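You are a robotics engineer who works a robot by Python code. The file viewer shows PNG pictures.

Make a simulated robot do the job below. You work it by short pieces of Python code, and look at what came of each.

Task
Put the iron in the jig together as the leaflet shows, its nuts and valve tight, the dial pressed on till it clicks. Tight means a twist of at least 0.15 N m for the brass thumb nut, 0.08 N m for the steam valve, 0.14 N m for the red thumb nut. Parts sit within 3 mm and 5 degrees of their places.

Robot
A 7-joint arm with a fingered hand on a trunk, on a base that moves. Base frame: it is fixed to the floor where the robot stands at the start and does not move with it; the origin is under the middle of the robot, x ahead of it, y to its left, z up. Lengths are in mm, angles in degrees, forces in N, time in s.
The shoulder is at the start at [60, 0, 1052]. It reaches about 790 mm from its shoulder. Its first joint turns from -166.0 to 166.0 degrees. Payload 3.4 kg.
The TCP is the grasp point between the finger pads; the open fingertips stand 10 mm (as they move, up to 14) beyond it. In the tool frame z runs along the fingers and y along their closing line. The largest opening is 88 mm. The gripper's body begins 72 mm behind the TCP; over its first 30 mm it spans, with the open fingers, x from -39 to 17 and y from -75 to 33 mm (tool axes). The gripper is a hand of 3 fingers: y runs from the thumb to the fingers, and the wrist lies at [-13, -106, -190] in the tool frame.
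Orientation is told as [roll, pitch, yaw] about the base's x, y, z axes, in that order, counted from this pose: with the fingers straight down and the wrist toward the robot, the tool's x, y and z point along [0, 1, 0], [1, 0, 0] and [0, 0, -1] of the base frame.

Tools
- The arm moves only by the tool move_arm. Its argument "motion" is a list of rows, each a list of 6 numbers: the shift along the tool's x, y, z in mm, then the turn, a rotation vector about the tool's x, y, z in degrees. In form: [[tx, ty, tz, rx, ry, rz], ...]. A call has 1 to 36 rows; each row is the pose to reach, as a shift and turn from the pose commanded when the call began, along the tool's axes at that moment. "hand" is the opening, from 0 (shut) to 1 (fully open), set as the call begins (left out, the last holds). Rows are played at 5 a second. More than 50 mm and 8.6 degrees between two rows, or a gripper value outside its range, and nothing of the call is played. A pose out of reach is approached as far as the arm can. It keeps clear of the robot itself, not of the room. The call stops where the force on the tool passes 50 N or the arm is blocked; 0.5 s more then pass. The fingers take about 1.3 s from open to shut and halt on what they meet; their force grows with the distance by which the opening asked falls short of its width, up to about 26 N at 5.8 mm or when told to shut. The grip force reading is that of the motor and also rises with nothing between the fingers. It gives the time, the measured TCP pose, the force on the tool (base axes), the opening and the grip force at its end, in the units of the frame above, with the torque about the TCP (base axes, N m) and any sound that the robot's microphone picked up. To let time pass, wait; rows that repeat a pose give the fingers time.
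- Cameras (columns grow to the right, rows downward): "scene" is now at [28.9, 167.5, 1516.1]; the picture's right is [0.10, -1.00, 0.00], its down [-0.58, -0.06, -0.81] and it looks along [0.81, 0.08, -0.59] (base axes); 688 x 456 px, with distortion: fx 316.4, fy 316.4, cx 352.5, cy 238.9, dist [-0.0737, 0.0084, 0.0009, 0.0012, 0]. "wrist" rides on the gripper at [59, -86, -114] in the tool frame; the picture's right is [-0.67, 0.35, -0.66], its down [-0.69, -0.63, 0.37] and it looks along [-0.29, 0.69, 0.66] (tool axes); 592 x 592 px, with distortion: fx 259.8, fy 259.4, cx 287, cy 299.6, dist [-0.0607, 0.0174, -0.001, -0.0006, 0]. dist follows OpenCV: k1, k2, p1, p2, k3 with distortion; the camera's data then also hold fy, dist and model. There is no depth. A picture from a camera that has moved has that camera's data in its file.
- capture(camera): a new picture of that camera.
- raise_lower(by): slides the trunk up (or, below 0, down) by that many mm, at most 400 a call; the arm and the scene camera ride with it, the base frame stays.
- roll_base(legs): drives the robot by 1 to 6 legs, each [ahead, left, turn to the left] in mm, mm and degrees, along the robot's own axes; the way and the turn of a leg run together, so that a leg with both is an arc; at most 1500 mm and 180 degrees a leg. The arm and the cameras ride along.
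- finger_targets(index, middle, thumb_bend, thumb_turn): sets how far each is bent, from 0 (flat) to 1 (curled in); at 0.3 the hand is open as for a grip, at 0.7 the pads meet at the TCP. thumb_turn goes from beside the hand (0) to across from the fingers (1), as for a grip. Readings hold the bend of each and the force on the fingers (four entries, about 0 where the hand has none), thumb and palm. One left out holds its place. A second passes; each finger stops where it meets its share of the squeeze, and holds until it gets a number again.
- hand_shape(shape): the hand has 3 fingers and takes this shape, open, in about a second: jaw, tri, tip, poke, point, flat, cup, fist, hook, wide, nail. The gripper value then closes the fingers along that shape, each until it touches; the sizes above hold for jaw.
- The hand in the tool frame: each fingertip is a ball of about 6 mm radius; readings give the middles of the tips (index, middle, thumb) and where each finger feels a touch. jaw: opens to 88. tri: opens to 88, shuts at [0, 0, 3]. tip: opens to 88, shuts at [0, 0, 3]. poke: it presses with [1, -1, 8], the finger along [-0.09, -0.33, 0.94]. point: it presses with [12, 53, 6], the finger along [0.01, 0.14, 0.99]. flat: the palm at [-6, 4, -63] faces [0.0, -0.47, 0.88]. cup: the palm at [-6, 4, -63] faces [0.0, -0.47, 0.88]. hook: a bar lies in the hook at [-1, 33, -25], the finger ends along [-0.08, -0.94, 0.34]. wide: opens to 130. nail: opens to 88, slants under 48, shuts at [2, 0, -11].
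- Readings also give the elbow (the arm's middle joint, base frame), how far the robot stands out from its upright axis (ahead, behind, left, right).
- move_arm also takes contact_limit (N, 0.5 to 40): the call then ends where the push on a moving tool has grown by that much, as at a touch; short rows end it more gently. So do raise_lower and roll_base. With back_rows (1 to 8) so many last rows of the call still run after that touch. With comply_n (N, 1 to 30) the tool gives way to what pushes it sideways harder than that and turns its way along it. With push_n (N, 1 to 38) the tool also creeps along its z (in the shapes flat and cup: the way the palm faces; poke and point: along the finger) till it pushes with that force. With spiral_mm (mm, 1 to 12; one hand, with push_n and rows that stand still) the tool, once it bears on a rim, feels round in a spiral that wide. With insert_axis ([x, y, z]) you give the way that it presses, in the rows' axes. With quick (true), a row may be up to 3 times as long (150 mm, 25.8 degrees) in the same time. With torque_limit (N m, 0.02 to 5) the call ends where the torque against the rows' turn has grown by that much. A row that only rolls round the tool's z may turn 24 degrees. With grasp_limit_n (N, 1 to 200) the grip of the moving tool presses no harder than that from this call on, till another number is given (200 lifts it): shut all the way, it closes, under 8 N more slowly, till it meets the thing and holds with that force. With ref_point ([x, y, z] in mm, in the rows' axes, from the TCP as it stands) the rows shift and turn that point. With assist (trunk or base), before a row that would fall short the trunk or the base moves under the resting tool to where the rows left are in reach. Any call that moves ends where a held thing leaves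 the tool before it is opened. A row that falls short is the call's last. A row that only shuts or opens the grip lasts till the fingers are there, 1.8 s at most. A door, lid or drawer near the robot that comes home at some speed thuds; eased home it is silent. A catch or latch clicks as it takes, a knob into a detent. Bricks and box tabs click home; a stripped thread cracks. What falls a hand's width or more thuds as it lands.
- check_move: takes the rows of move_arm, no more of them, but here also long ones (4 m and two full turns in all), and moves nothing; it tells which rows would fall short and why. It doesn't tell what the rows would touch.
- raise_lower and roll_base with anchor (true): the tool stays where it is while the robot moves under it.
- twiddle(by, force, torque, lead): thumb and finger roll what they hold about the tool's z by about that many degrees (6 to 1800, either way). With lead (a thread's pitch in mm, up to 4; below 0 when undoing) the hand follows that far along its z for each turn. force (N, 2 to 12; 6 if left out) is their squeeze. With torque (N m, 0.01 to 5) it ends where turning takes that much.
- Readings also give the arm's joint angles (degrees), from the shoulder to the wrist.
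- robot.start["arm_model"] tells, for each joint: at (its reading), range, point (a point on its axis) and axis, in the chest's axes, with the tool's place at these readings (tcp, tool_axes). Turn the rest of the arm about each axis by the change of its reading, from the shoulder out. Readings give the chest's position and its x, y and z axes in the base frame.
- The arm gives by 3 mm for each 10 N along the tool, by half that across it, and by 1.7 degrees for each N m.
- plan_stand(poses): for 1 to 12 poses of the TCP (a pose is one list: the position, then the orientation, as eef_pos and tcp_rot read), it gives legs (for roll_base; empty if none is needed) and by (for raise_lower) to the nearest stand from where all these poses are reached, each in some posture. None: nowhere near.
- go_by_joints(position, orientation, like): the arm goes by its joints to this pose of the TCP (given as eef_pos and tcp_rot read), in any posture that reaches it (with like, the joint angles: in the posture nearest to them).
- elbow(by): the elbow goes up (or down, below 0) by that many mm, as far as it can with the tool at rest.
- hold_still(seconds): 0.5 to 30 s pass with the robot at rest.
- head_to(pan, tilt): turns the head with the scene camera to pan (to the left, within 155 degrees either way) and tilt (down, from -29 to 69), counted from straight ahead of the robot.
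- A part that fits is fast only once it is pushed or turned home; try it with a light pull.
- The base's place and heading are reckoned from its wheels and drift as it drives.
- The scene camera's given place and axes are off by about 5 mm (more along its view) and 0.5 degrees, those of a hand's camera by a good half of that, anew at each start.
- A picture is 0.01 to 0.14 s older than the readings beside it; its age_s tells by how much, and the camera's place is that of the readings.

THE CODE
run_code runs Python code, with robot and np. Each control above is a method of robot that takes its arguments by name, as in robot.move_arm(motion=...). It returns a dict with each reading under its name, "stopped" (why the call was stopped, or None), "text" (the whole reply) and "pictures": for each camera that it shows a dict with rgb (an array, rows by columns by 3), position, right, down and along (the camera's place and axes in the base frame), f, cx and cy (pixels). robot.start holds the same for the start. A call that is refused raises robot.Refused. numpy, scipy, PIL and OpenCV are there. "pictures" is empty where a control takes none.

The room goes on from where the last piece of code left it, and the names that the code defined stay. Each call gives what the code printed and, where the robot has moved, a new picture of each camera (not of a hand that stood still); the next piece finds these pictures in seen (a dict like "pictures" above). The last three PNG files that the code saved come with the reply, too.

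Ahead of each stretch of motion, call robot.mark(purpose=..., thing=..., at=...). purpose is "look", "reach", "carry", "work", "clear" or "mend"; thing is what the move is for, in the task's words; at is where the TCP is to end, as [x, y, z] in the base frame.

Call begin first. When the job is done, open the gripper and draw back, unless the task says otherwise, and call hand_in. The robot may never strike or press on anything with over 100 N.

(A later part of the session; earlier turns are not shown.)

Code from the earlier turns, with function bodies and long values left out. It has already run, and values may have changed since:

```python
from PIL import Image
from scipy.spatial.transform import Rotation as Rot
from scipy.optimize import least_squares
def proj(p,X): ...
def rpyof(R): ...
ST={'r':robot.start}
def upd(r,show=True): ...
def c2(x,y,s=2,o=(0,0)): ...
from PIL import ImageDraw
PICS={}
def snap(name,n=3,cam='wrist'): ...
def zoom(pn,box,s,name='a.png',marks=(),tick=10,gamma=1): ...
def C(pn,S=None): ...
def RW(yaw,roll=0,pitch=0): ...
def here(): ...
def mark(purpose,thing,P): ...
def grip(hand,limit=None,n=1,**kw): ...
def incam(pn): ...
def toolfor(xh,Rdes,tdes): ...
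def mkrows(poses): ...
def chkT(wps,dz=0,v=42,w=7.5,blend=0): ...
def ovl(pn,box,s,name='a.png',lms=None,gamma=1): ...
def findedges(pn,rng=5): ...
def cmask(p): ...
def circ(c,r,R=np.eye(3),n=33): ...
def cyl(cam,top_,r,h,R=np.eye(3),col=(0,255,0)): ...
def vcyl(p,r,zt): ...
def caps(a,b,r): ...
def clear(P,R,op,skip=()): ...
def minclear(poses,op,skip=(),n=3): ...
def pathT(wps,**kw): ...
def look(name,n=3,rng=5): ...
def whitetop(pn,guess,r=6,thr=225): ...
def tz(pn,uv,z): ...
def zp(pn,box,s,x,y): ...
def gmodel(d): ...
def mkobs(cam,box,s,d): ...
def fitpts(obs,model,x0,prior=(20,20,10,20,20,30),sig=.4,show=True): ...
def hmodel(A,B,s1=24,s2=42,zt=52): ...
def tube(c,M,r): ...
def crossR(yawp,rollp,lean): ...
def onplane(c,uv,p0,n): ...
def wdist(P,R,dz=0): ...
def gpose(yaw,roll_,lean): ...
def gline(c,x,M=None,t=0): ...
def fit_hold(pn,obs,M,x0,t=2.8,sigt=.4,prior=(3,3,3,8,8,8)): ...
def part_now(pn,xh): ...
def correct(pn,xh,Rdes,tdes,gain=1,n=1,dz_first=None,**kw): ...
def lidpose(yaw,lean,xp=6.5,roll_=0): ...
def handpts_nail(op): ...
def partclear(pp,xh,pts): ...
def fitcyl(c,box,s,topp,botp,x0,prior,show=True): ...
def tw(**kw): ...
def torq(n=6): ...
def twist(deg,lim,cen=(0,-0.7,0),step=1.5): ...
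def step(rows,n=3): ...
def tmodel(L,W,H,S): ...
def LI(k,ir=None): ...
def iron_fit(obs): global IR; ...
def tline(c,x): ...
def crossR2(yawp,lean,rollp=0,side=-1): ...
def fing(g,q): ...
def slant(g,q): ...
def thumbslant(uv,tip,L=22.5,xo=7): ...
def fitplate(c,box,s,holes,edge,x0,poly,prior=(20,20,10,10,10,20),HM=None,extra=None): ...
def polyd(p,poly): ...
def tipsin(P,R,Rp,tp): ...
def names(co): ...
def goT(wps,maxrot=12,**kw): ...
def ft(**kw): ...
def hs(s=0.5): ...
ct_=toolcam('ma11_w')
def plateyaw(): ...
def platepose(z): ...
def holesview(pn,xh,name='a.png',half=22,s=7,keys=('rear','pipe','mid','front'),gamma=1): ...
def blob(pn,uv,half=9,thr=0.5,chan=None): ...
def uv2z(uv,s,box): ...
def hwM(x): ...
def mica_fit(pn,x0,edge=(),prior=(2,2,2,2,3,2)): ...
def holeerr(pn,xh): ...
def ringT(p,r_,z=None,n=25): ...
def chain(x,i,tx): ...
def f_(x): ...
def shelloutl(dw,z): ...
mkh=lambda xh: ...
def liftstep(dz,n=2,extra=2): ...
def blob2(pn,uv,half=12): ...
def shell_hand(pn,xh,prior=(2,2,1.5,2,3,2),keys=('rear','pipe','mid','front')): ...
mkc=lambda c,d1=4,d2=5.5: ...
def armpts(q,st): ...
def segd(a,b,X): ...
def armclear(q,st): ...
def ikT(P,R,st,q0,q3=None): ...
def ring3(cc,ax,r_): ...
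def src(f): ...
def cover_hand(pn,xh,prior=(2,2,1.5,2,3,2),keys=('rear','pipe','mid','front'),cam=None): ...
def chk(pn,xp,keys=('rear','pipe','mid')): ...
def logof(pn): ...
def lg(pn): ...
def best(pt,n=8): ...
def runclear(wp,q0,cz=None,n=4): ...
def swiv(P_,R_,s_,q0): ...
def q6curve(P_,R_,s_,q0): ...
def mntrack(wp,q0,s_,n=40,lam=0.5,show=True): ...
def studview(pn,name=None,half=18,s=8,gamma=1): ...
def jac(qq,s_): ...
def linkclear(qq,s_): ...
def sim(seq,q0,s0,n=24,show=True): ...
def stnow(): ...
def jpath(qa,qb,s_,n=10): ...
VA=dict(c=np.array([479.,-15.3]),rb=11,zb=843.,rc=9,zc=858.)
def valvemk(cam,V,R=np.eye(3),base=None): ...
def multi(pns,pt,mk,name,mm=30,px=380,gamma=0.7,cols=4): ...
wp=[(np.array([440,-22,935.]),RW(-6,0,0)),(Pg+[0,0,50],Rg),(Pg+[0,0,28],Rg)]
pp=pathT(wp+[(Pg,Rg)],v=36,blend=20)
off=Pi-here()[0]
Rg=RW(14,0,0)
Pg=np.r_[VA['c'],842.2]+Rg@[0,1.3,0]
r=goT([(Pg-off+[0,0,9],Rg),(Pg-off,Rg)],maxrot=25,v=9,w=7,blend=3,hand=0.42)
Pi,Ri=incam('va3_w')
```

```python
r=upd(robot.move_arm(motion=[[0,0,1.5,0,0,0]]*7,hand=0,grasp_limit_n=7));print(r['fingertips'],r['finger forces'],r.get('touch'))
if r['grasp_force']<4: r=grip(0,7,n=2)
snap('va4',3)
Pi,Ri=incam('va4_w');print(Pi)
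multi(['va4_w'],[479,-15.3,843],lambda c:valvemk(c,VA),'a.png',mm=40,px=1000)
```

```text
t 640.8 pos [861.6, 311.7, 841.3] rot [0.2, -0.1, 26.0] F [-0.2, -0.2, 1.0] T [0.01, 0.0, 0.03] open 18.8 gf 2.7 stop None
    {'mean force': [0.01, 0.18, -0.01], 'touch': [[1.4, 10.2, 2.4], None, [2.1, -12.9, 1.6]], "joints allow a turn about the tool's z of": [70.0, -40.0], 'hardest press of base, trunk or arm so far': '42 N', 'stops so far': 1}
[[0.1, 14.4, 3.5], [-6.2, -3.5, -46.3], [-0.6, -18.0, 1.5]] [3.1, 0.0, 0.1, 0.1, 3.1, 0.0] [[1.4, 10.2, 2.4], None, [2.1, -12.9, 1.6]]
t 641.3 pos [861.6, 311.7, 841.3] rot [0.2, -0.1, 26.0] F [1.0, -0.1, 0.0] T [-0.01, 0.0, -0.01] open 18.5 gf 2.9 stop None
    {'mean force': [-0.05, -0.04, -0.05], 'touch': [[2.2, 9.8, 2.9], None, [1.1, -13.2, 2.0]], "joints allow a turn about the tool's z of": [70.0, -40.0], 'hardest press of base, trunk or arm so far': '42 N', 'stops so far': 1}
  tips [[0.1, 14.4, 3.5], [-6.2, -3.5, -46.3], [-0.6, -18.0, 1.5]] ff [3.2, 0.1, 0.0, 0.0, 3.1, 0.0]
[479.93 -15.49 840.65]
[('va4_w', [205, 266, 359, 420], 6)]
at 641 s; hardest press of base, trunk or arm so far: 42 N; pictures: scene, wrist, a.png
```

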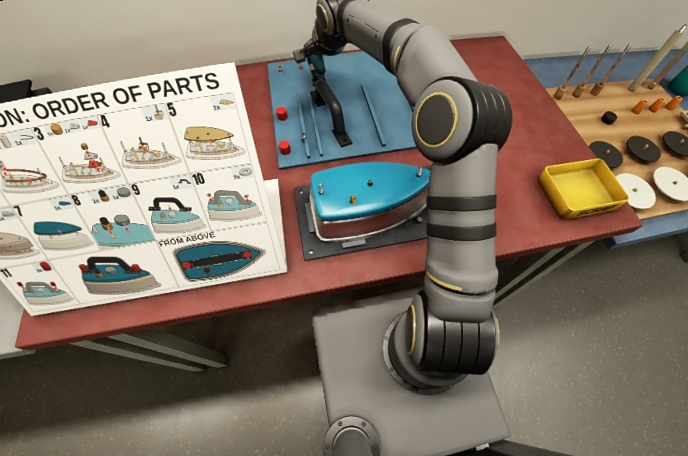

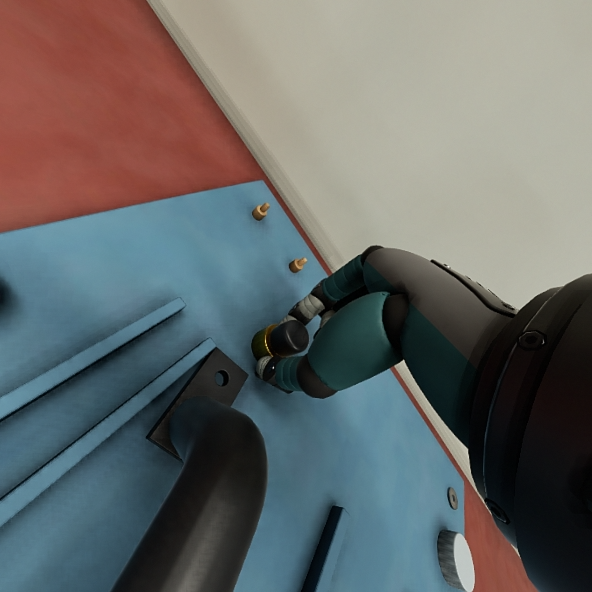

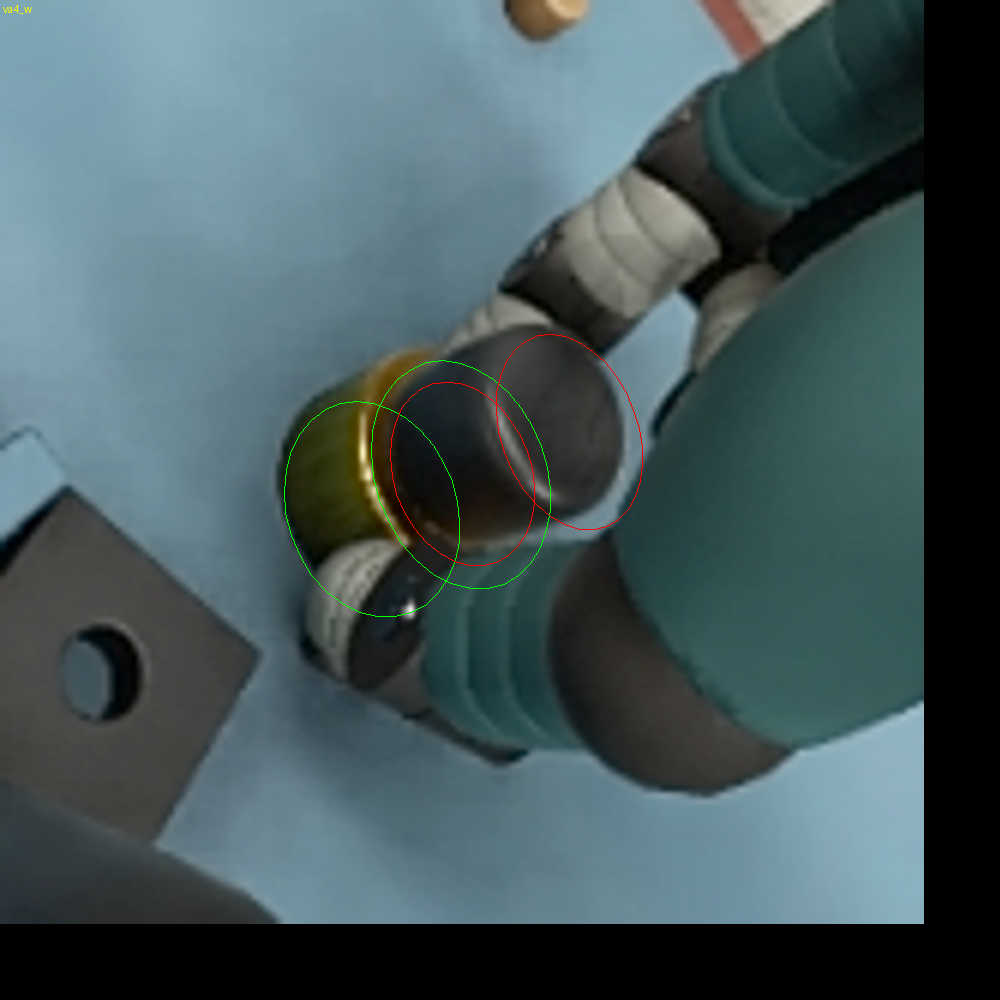

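```python
r=upd(robot.move_arm(motion=[[0]*6]*2,grasp_limit_n=10));print(r['fingertips'],r['finger forces'],r.get('touch'))
snap('va5',4)
zoom('va5_w',[240,305,325,385],13,'a.png',gamma=0.55)
```

```text
t 641.8 pos [861.6, 311.6, 841.5] rot [0.2, -0.1, 26.0] F [0.2, -0.3, 0.4] T [-0.01, -0.02, 0.04] open 16.4 gf 5.0 stop None
    {'mean force': [-0.24, -0.06, -0.12], 'touch': [[1.6, 10.1, 2.9], None, [2.3, -11.8, 2.0]], "joints allow a turn about the tool's z of": [70.0, -40.0], 'hardest press of base, trunk or arm so far': '42 N', 'stops so far': 1}
[[1.0, 14.2, 4.0], [-6.2, -3.5, -46.3], [-0.6, -18.0, 1.5]] [3.8, 0.1, 0.1, 0.0, 3.9, 0.1] [[1.6, 10.1, 2.9], None, [2.3, -11.8, 2.0]]
at 642 s; hardest press of base, trunk or arm so far: 42 N; pictures: scene, wrist, a.png
```

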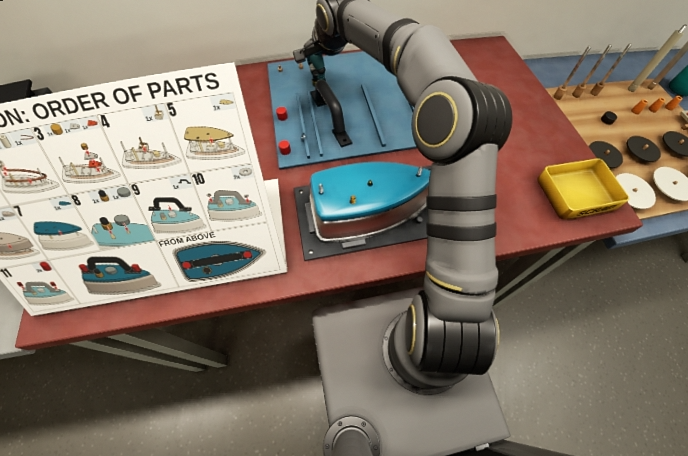

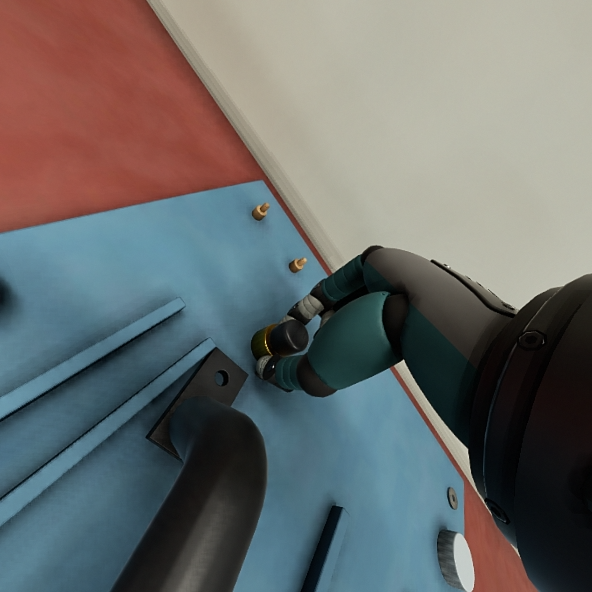

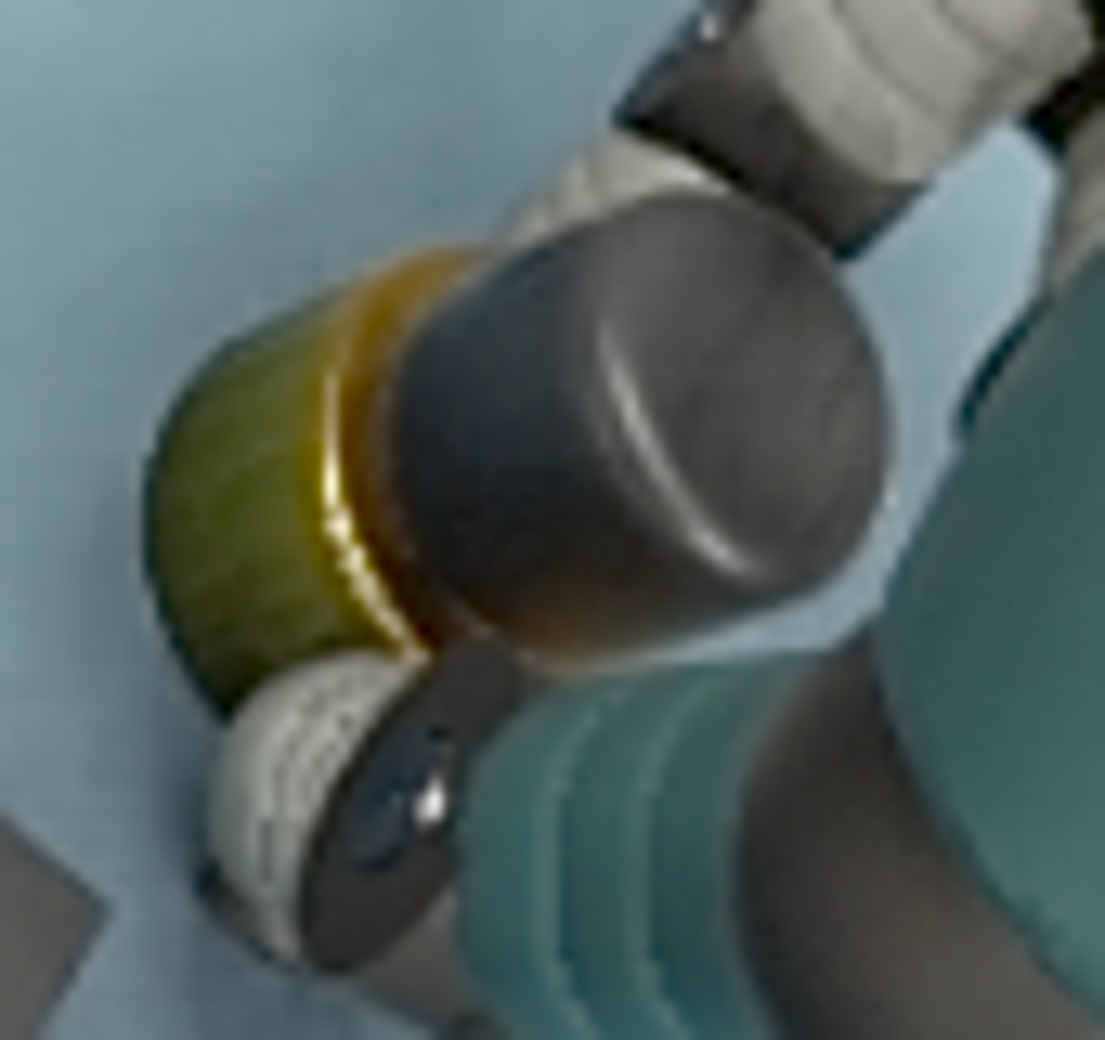

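```python
def fitrings(cam,box,s,rings,x0,prior,up=-1,show=True):
    """rings: list of (height above bottom, radius, pts in zoom px); x=[x,y,z of bottom centre, tiltx, tilty]; up=-1 in tool frame"""
    x0=np.array(x0,float)
    def geo(x):
        Rr=Rot.from_rotvec([x[3],x[4],0],degrees=True).as_matrix();return Rr,np.array(x[:3])
    def f(x):
        Rr,b=geo(x);e=[]
        for h,r_,pts in rings:
            q=proj(cam,circ(b+up*Rr[:,2]*h,r_,Rr,361))
            for p in pts:
                p=np.array(c2(p[0],p[1],s,box));i=np.argmin(np.linalg.norm(q[:-1]-p,axis=1));tv=q[i+1]-q[i-1 if i else -2];n=np.array([tv[1],-tv[0]])/np.linalg.norm(tv);e.append((p-q[i])@n/.35)
        return np.r_[e,(x-x0)/np.array(prior)]
    sol=least_squares(f,x0,loss='soft_l1');x=sol.x
    if show: print('rings',x.round(2),'rms %.2f'%(.35*np.sqrt(np.mean(sol.fun[:-5]**2))),'sd',np.sqrt(np.diag(np.linalg.inv(sol.jac.T@sol.jac))).round(2))
    Rr,b=geo(x);return x,[(proj(cam,circ(b+up*Rr[:,2]*h,r_,Rr)),(0,255,0),'l') for h,r_,_ in rings]
box=[240,305,325,385]
zoom('va3_w',box,13,'b.png',gamma=0.55)
rg=[(28.8,8.9,[(690,192),(780,215),(850,290),(888,400),(880,510),(830,580)]),(0.5,11.4,[(215,370),(165,440),(145,520),(155,600),(190,675),(220,715)]),(13.8,11.3,[(450,245),(390,262),(345,320),(327,450),(345,560),(400,640)])]
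xv,mk=fitrings(ct_,box,13,rg,[1,-1.5,12.6,0,0],[3,3,0.4,0.5,0.5])
zoom('va5_w',box,13,'a.png',mk,gamma=0.55)
```

```text
rings [ 1.89 -0.14 12.7   0.34 -0.35] rms 0.33 sd [0.23 0.29 0.33 0.53 0.54]
at 642 s; hardest press of base, trunk or arm so far: 42 N; pictures: b.png, a.png
```

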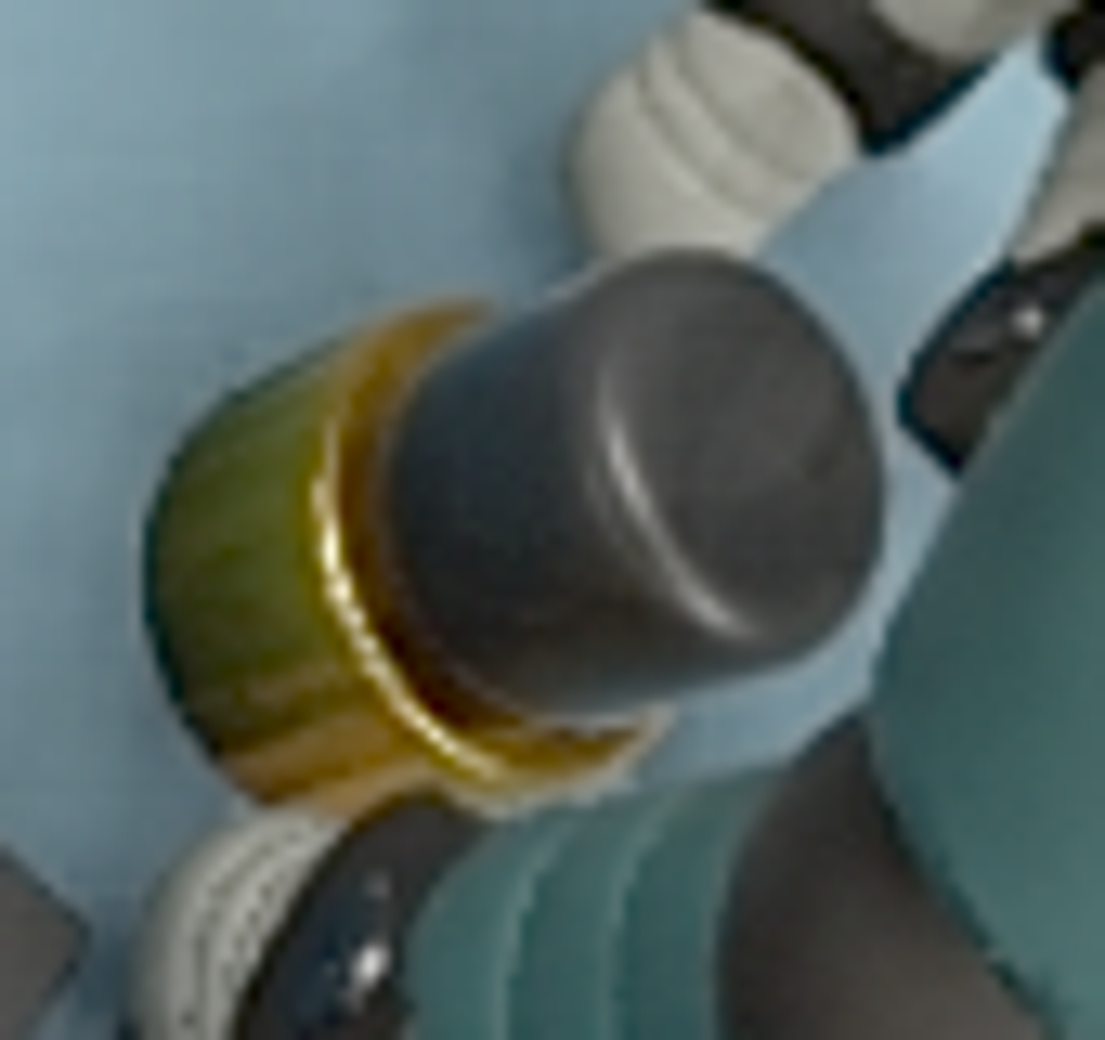

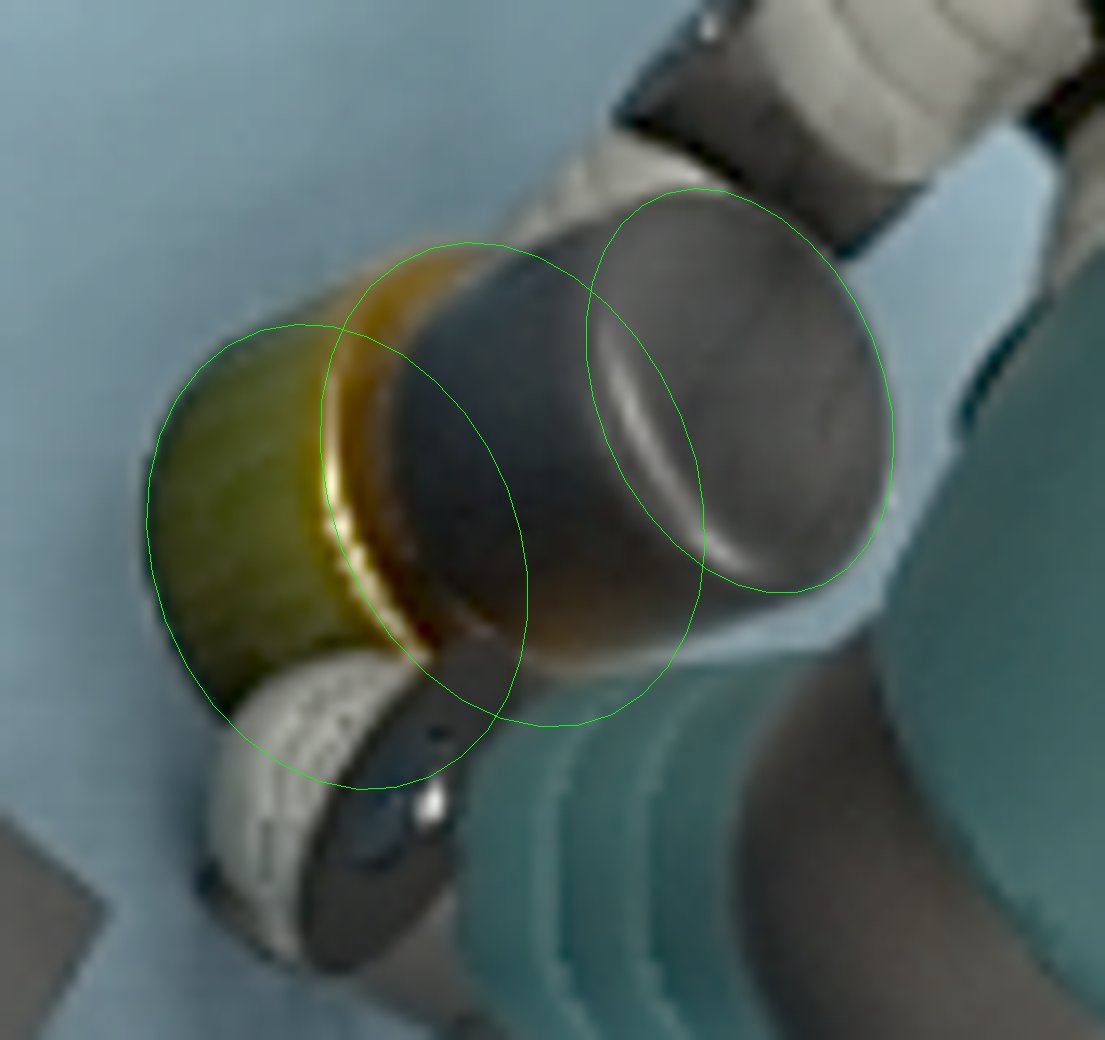

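```python
pipe_=LI('pipe:pipe');Rg=RW(14,0,0)
Pg=np.r_[pipe_[:2],pipe_[2]+6]-Rg@xv[:3];print(Pg)
mark('carry','steam valve',Pg-[0,0,11])
P,R=here()
wp=[(P+[0,0,35],R),(np.array([455,-20,938.]),Rg),(np.array([300,-35,945.]),Rg),(Pg+[15,0,18],Rg),(Pg,Rg)]
pp=pathT(wp,v=36,blend=20);print(len(pp),minclear(pp,23,skip=('valve',)),partclear(pp[3:],np.r_[xv[:3],0,0,0],circ(np.zeros(3),11.4,np.eye(3))))
sim(wp,ST['r']['joint angles'],stnow())
r=upd(robot.move_arm(motion=[[0,0,-6,0,0,0],[0,0,-14,0,0,0]],grasp_limit_n=6.5));print(r['fingertips'],r['finger forces'],r.get('touch'))
snap('va6',3);zoom('va6_w',box,13,'a.png',mk,gamma=0.55)
```

```text
[ 99.35 -21.06 926.82]
14 [('handle', 15.1), ('pipe', 15.2), ('h3', 16.5)] [('handle', 9.0), ('h3', 9.0), ('pipe', 9.9), ('h2', 17.2)]
[479. -17. 876.] [ 0. -0. 14.] [-173. -109.    1.  873.] q [ 16  41  39  59 -28  50   5] elbow [  78. -137. 1052.] leaflet,table [168  53] q6min 44 lim 57 err 0.0
[455. -20. 938.] [ 0.  0. 14.] [-173. -109.    1.  873.] q [ 17  35  41  57 -25  58   4] elbow [  58. -136. 1071.] leaflet,table [164  54] q6min 50 lim 55 err 0.0
[300. -35. 945.] [ 0.  0. 14.] [-173. -109.    1.  873.] q [ 44 -10  45 104  19  48 -19] elbow [-112.  -76. 1134.] leaflet,table [74 57] q6min 47 lim 43 err 0.0
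[114. -21. 945.] [ 0.  0. 14.] [-173. -109.    1.  873.] q [ 28 -55  21 133  34  67 -28] elbow [-281.   -8. 1048.] leaflet,table [70 57] q6min 49 lim 14 err 0.0
[ 99. -21. 927.] [ 0.  0. 14.] [-173. -109.    1.  873.] q [ 26 -60  20 138  34  67 -28] elbow [-296.   -7. 1031.] leaflet,table [98 57] q6min 67 lim 9 err 0.0
t 642.8 pos [862.6, 311.4, 855.1] rot [0.2, -0.1, 26.0] F [-0.5, -1.6, -0.2] T [0.01, 0.02, 0.02] open 18.8 gf 2.9 stop None
    {'touch': [[0.7, 10.0, 3.2], None, [2.2, -13.3, 1.4]], "joints allow a turn about the tool's z of": [60.0, -40.0], 'hardest press of base, trunk or arm so far': '42 N', 'stops so far': 1}
[[-0.6, 12.9, 3.2], [-7.2, -3.4, -45.3], [0.4, -16.2, 2.8]] [3.0, 0.1, 0.0, 0.1, 3.0, 0.0] [[0.7, 10.0, 3.2], None, [2.2, -13.3, 1.4]]
at 643 s; hardest press of base, trunk or arm so far: 42 N; pictures: scene, wrist, a.png
```

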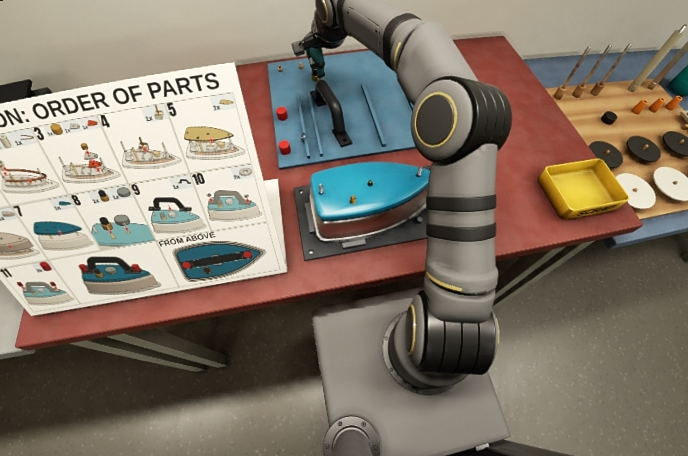

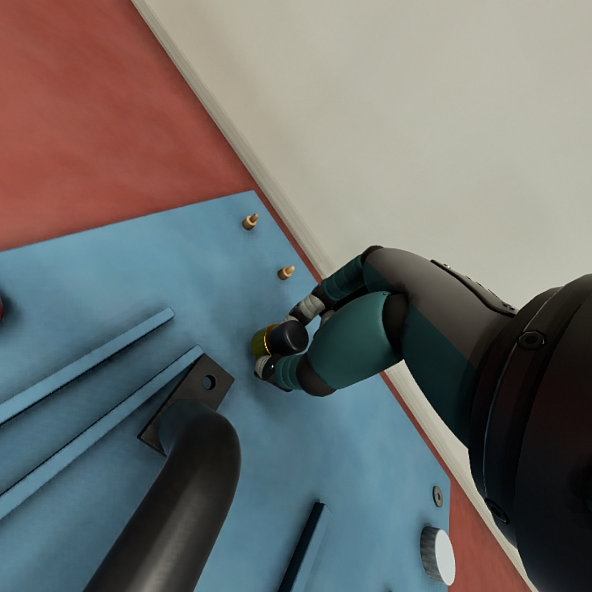

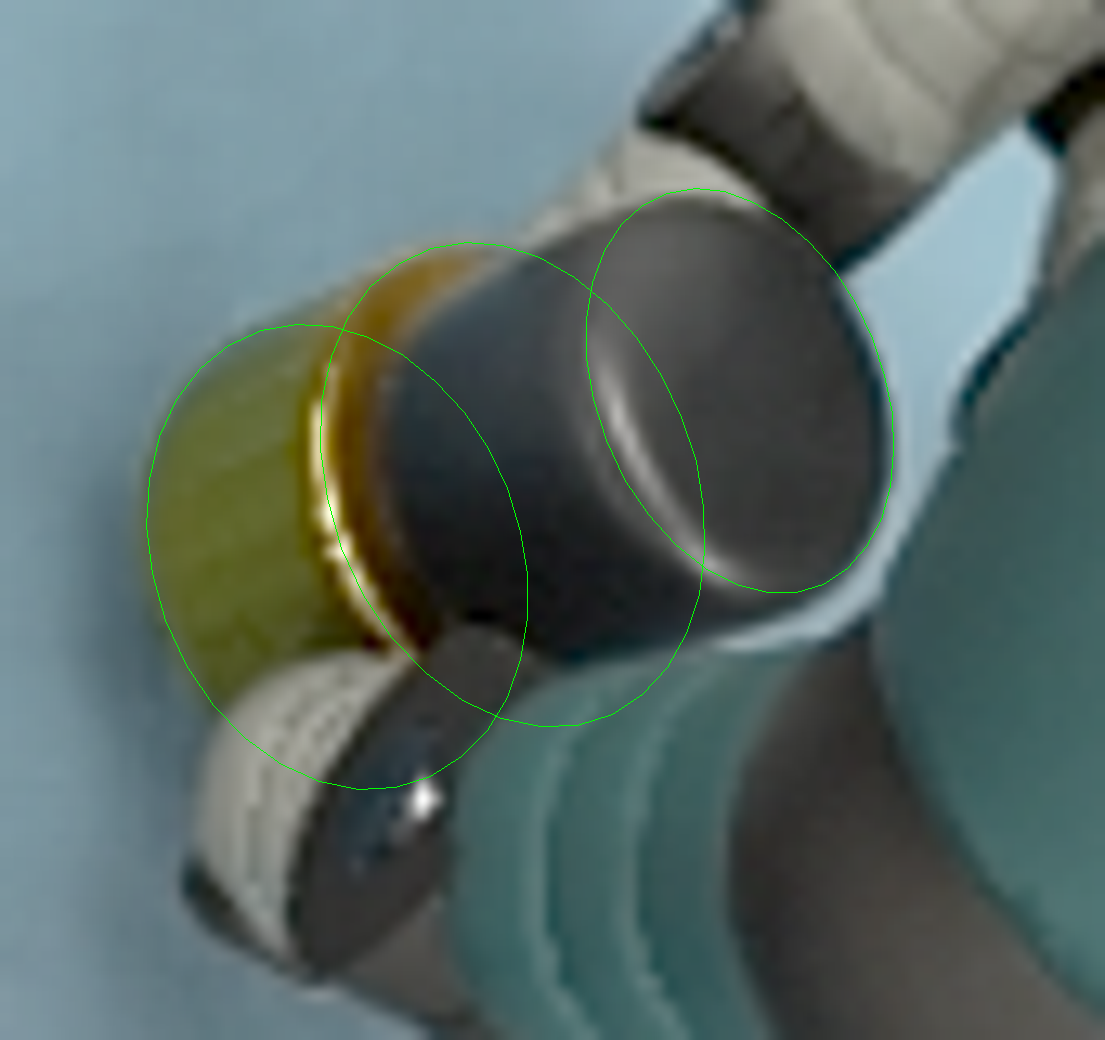

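```python
P,R=here()
wp=[(P+[-2,0,45],R),(np.array([452,-20,942.]),Rg),(np.array([300,-35,947.]),Rg),(Pg+[15,0,18],Rg),(Pg,Rg)]
r=goT(wp,v=36,blend=20,grasp_limit_n=12);print(r['fingertips'],r['finger forces'],r.get('touch'))
look('va7');snap('va7',2,'scene')
zoom('va7_w',box,13,'a.png',mk,gamma=0.55)
studview('va7_w','b.png',half=14,s=13)
```

```text
t 648.1 pos [491.4, 227.2, 926.7] rot [-0.1, 0.1, 26.2] F [-0.8, 0.2, -1.2] T [0.0, -0.01, -0.03] open 17.4 gf 5.6 stop None
    {'touch': [[0.4, 9.4, 3.0], None, [0.4, -11.4, 1.9]], "joints allow a turn about the tool's z of": [0.0, -160.0], 'hardest press of base, trunk or arm so far': '42 N', 'stops so far': 1}
  T: [ 99.5 -20.7 926.7] yaw 14.0 roll -0.1 pitch 0.1 q [-46, -53, -10, 138, -25, 62, 28] chest z 873.2
[[-0.7, 12.9, 2.5], [-7.5, -1.7, -49.2], [0.0, -15.5, 2.2]] [5.0, 0.0, 0.0, 0.1, 4.8, 0.0] [[0.4, 9.4, 3.0], None, [0.4, -11.4, 1.9]]
  cam says [ 99.77 -20.9  927.03] [-0.14  0.11 13.87] ['pAB', 'pCD', 'pDA', 'mAB', 'mCD', 'mDA']
at 648 s; hardest press of base, trunk or arm so far: 42 N; pictures: scene, wrist, a.png, b.png
```

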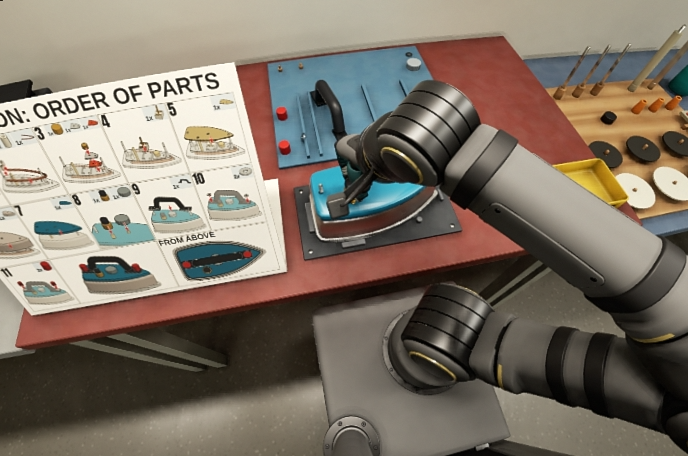

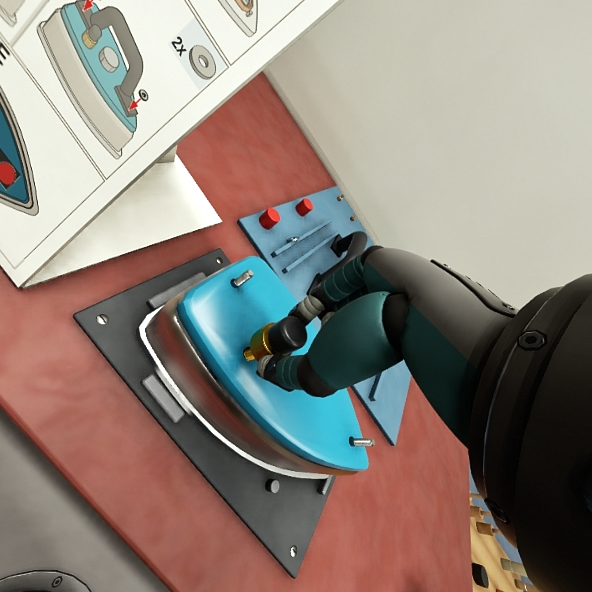

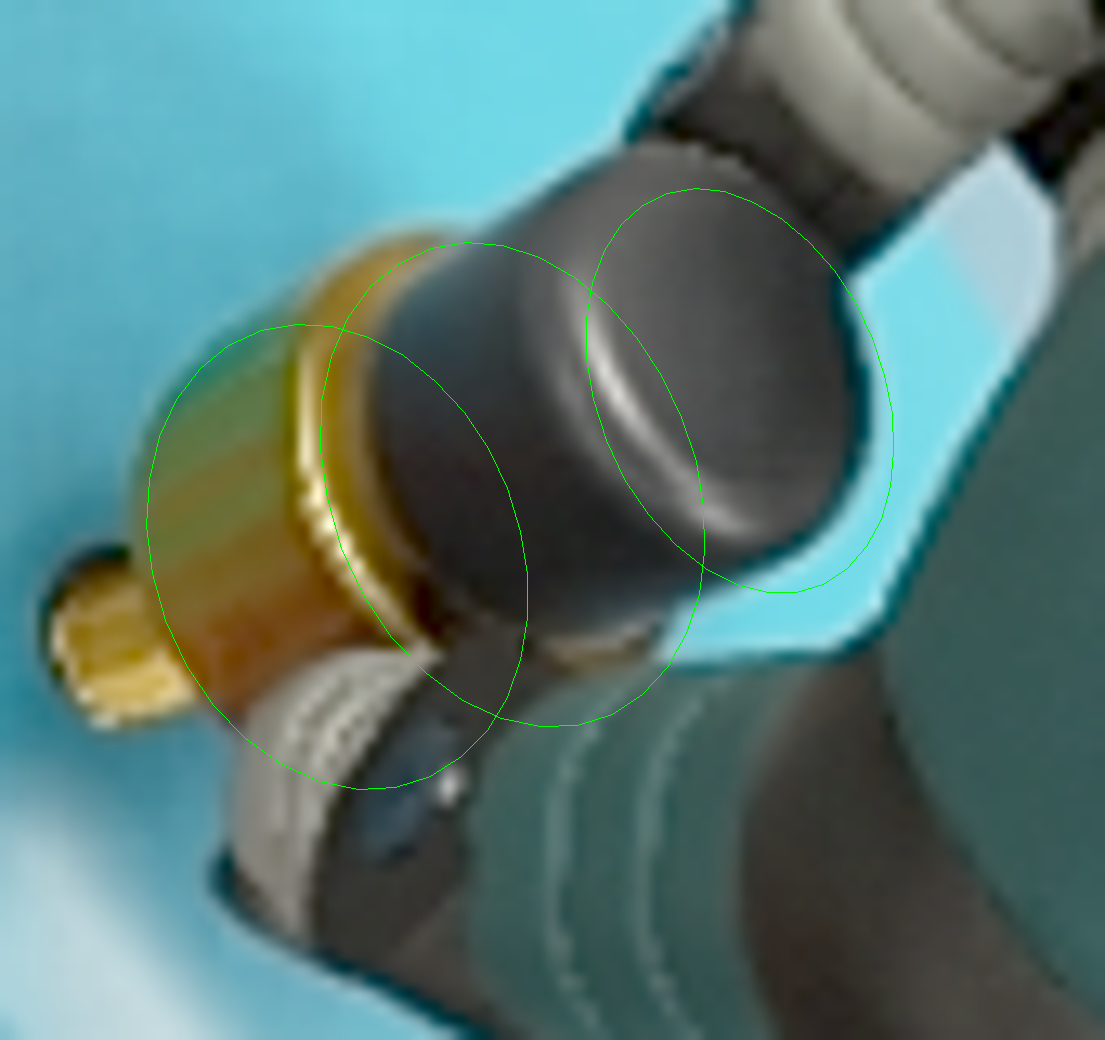

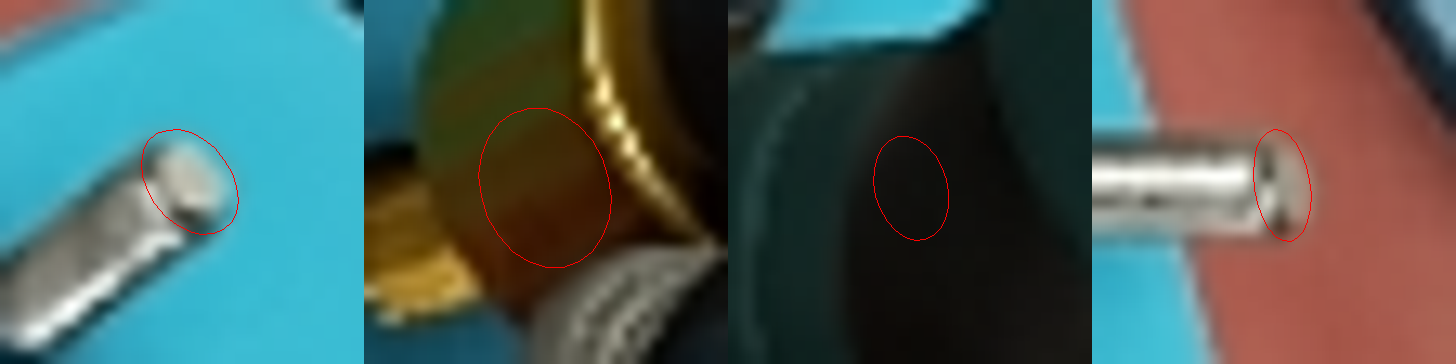

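```python
box=[240,305,325,385]
rg=[(28.8,8.9,[(660,140),(740,170),(820,250),(865,370),(855,470),(800,540)]),(13.8,11.3,[(420,232),(345,270),(305,370),(305,480),(350,570),(410,635)]),(0.5,11.4,[(200,365),(150,440),(132,530),(150,610),(190,690),(225,725)])]
xv2,mk=fitrings(ct_,box,13,rg,[1.89,-0.14,12.7,0.34,-0.35],[3,3,3,8,8])
zoom('va7_w',box,13,'a.png',mk,gamma=.55)
Image.fromarray(PICS['va7_w']['rgb']).resize((1184,1184),Image.BICUBIC).save('b.png')
r=ST['r'];print(r['fingertips'],r['finger forces'],r.get('touch'),r['bend'])
print(incam('va7_w'),LI('pipe:pipe'))
```

```text
rings [ 2.   -0.72 12.88  4.2  -4.56] rms 0.32 sd [0.25 0.43 0.6  0.94 0.75]
[[-0.7, 12.9, 2.5], [-7.5, -1.7, -49.2], [0.0, -15.5, 2.2]] [5.0, 0.0, 0.0, 0.1, 4.8, 0.0] [[0.4, 9.4, 3.0], None, [0.4, -11.4, 1.9]] [0.63, 1.0, 0.61, 1.0]
(array([ 99.77, -20.9 , 927.03]), array([[-0.24,  0.97, -0.  ],
       [ 0.97,  0.24, -0.  ],
       [-0.  , -0.  , -1.  ]])) [ 98.76 -19.26 908.12]
at 648 s; hardest press of base, trunk or arm so far: 42 N; pictures: a.png, b.png
```

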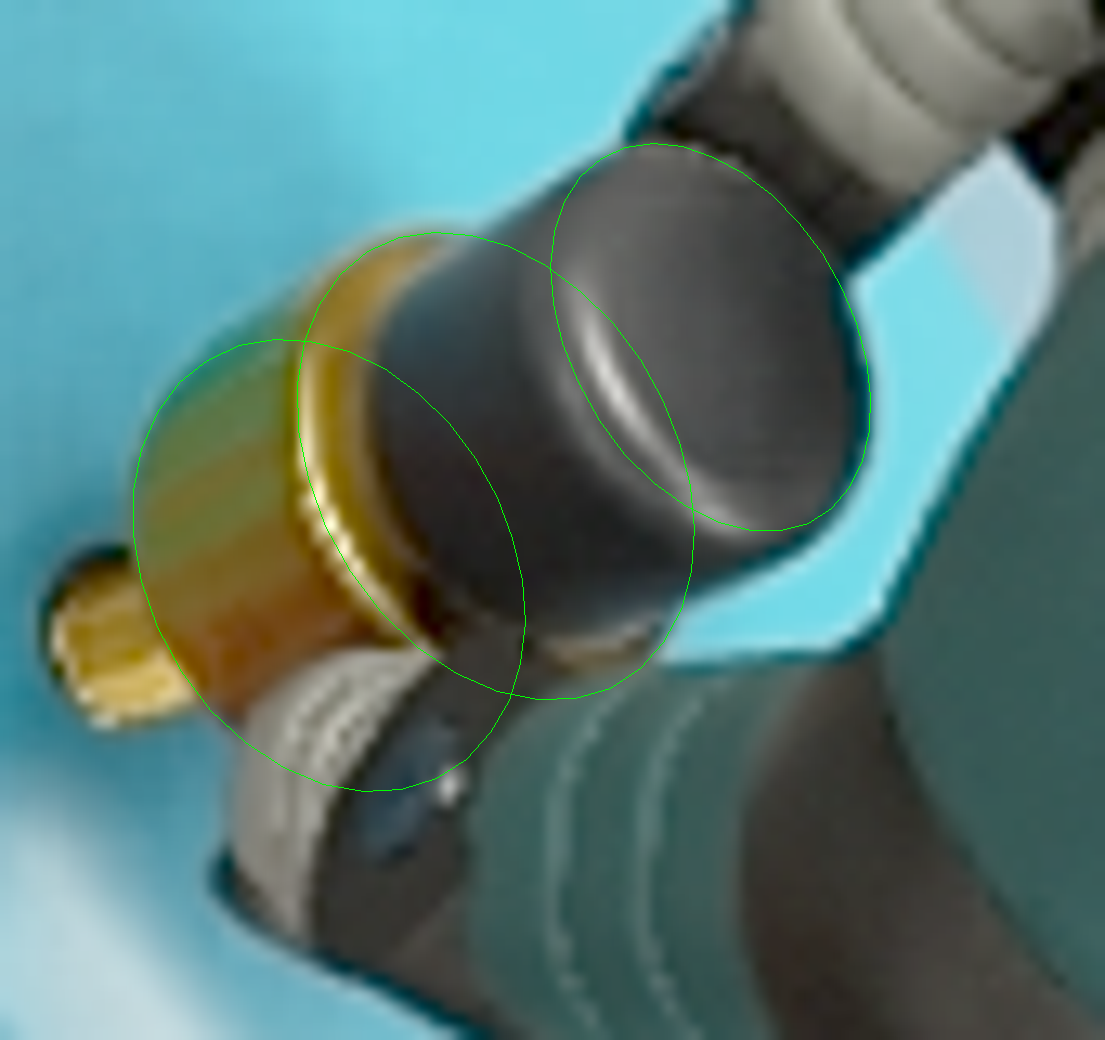

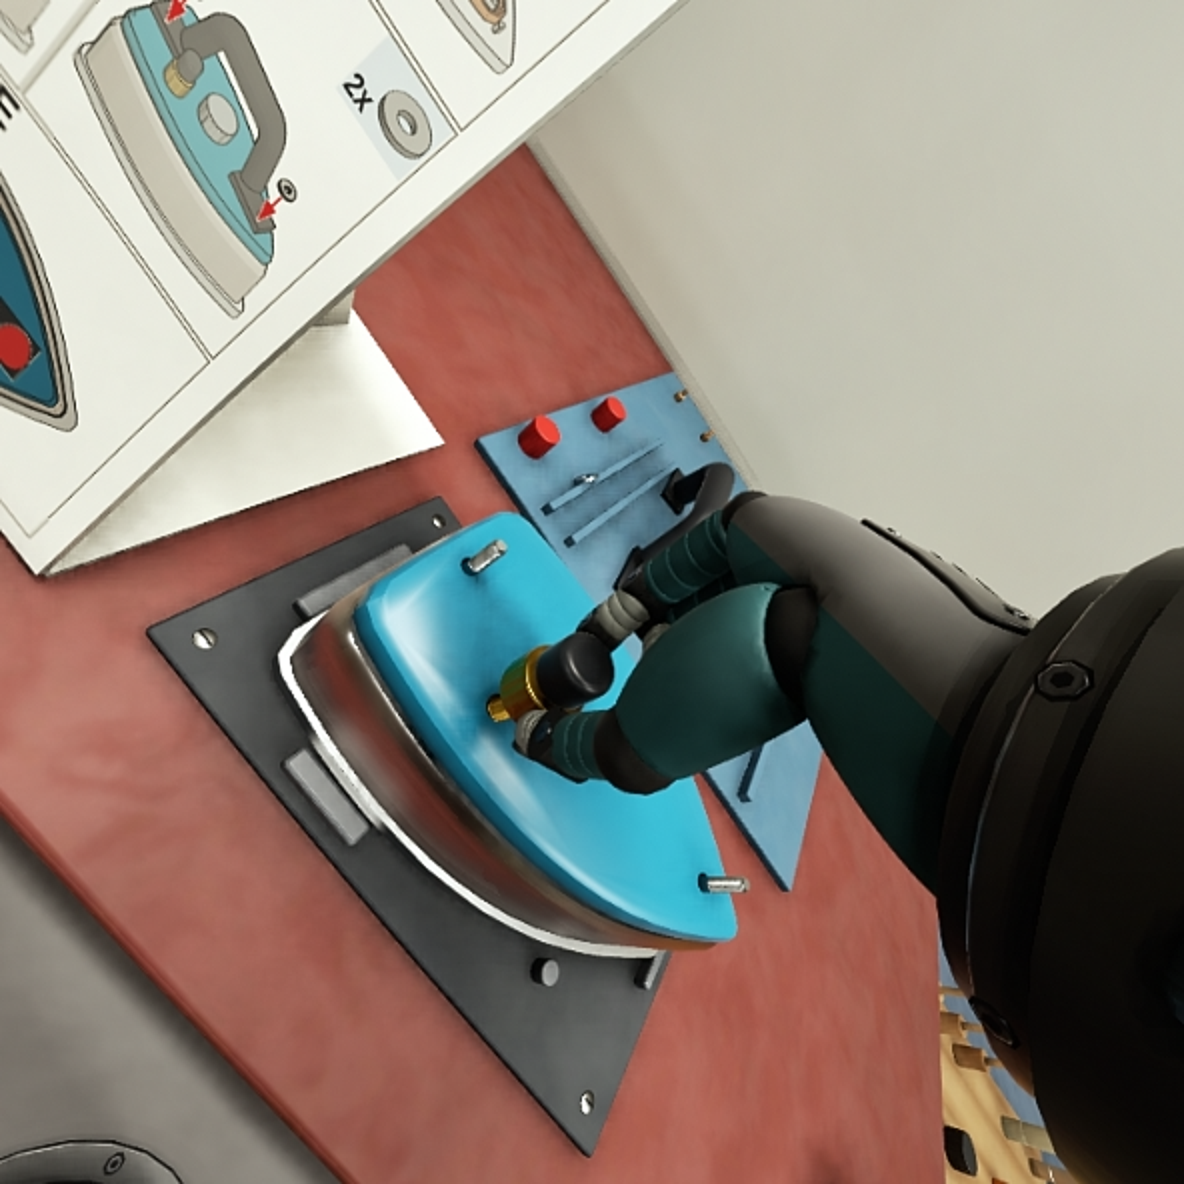

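```python
print([k for k in PICS if k.startswith('va')])
def vring(x):
    Rr=Rot.from_rotvec([x[3],x[4],0],degrees=True).as_matrix();b=np.array(x[:3])
    return [(proj(ct_,circ(b-Rr[:,2]*h,r_,Rr)),(0,255,0),'l') for h,r_ in [(28.8,8.9),(13.8,11.3),(0.5,11.4)]]
ims=[zoom(pn,box,7,None,vring(xx),gamma=.55) for pn,xx in [('va5_w',xv),('va6_w',xv),('va7_w',xv),('va7_w',xv2)]]
W_=Image.new('RGB',(ims[0].width*2,ims[0].height*2))
for i,im in enumerate(ims): W_.paste(im,((i%2)*im.width,(i//2)*im.height))
W_.save('a.png')
print(xv,ct_['position'])
for pn in ['va4_w','va5_w','va6_w','va7_w']:
    try: print(pn,incam(pn)[0].round(1),rpyof(incam(pn)[1]).round(1))
    except Exception as e: print(pn,e)
```

```text
['va0_w', 'va0_s', 'va1_w', 'va1_s', 'va2_w', 'va3_w', 'va4_w', 'va5_w', 'va6_w', 'va7_w', 'va7_s']
[ 1.89 -0.14 12.7   0.34 -0.35] [  60.28  -88.66 -114.34]
va4_w [479.9 -15.5 840.6] [ 0.3 -0.1 13.8]
va5_w [479.9 -15.6 840.9] [ 0.3 -0.2 13.8]
va6_w [480.8 -16.1 854.8] [ 0.3 -0.2 13.8]
va7_w [ 99.8 -20.9 927. ] [-0.1  0.1 13.9]
at 648 s; hardest press of base, trunk or arm so far: 42 N; pictures: a.png
```

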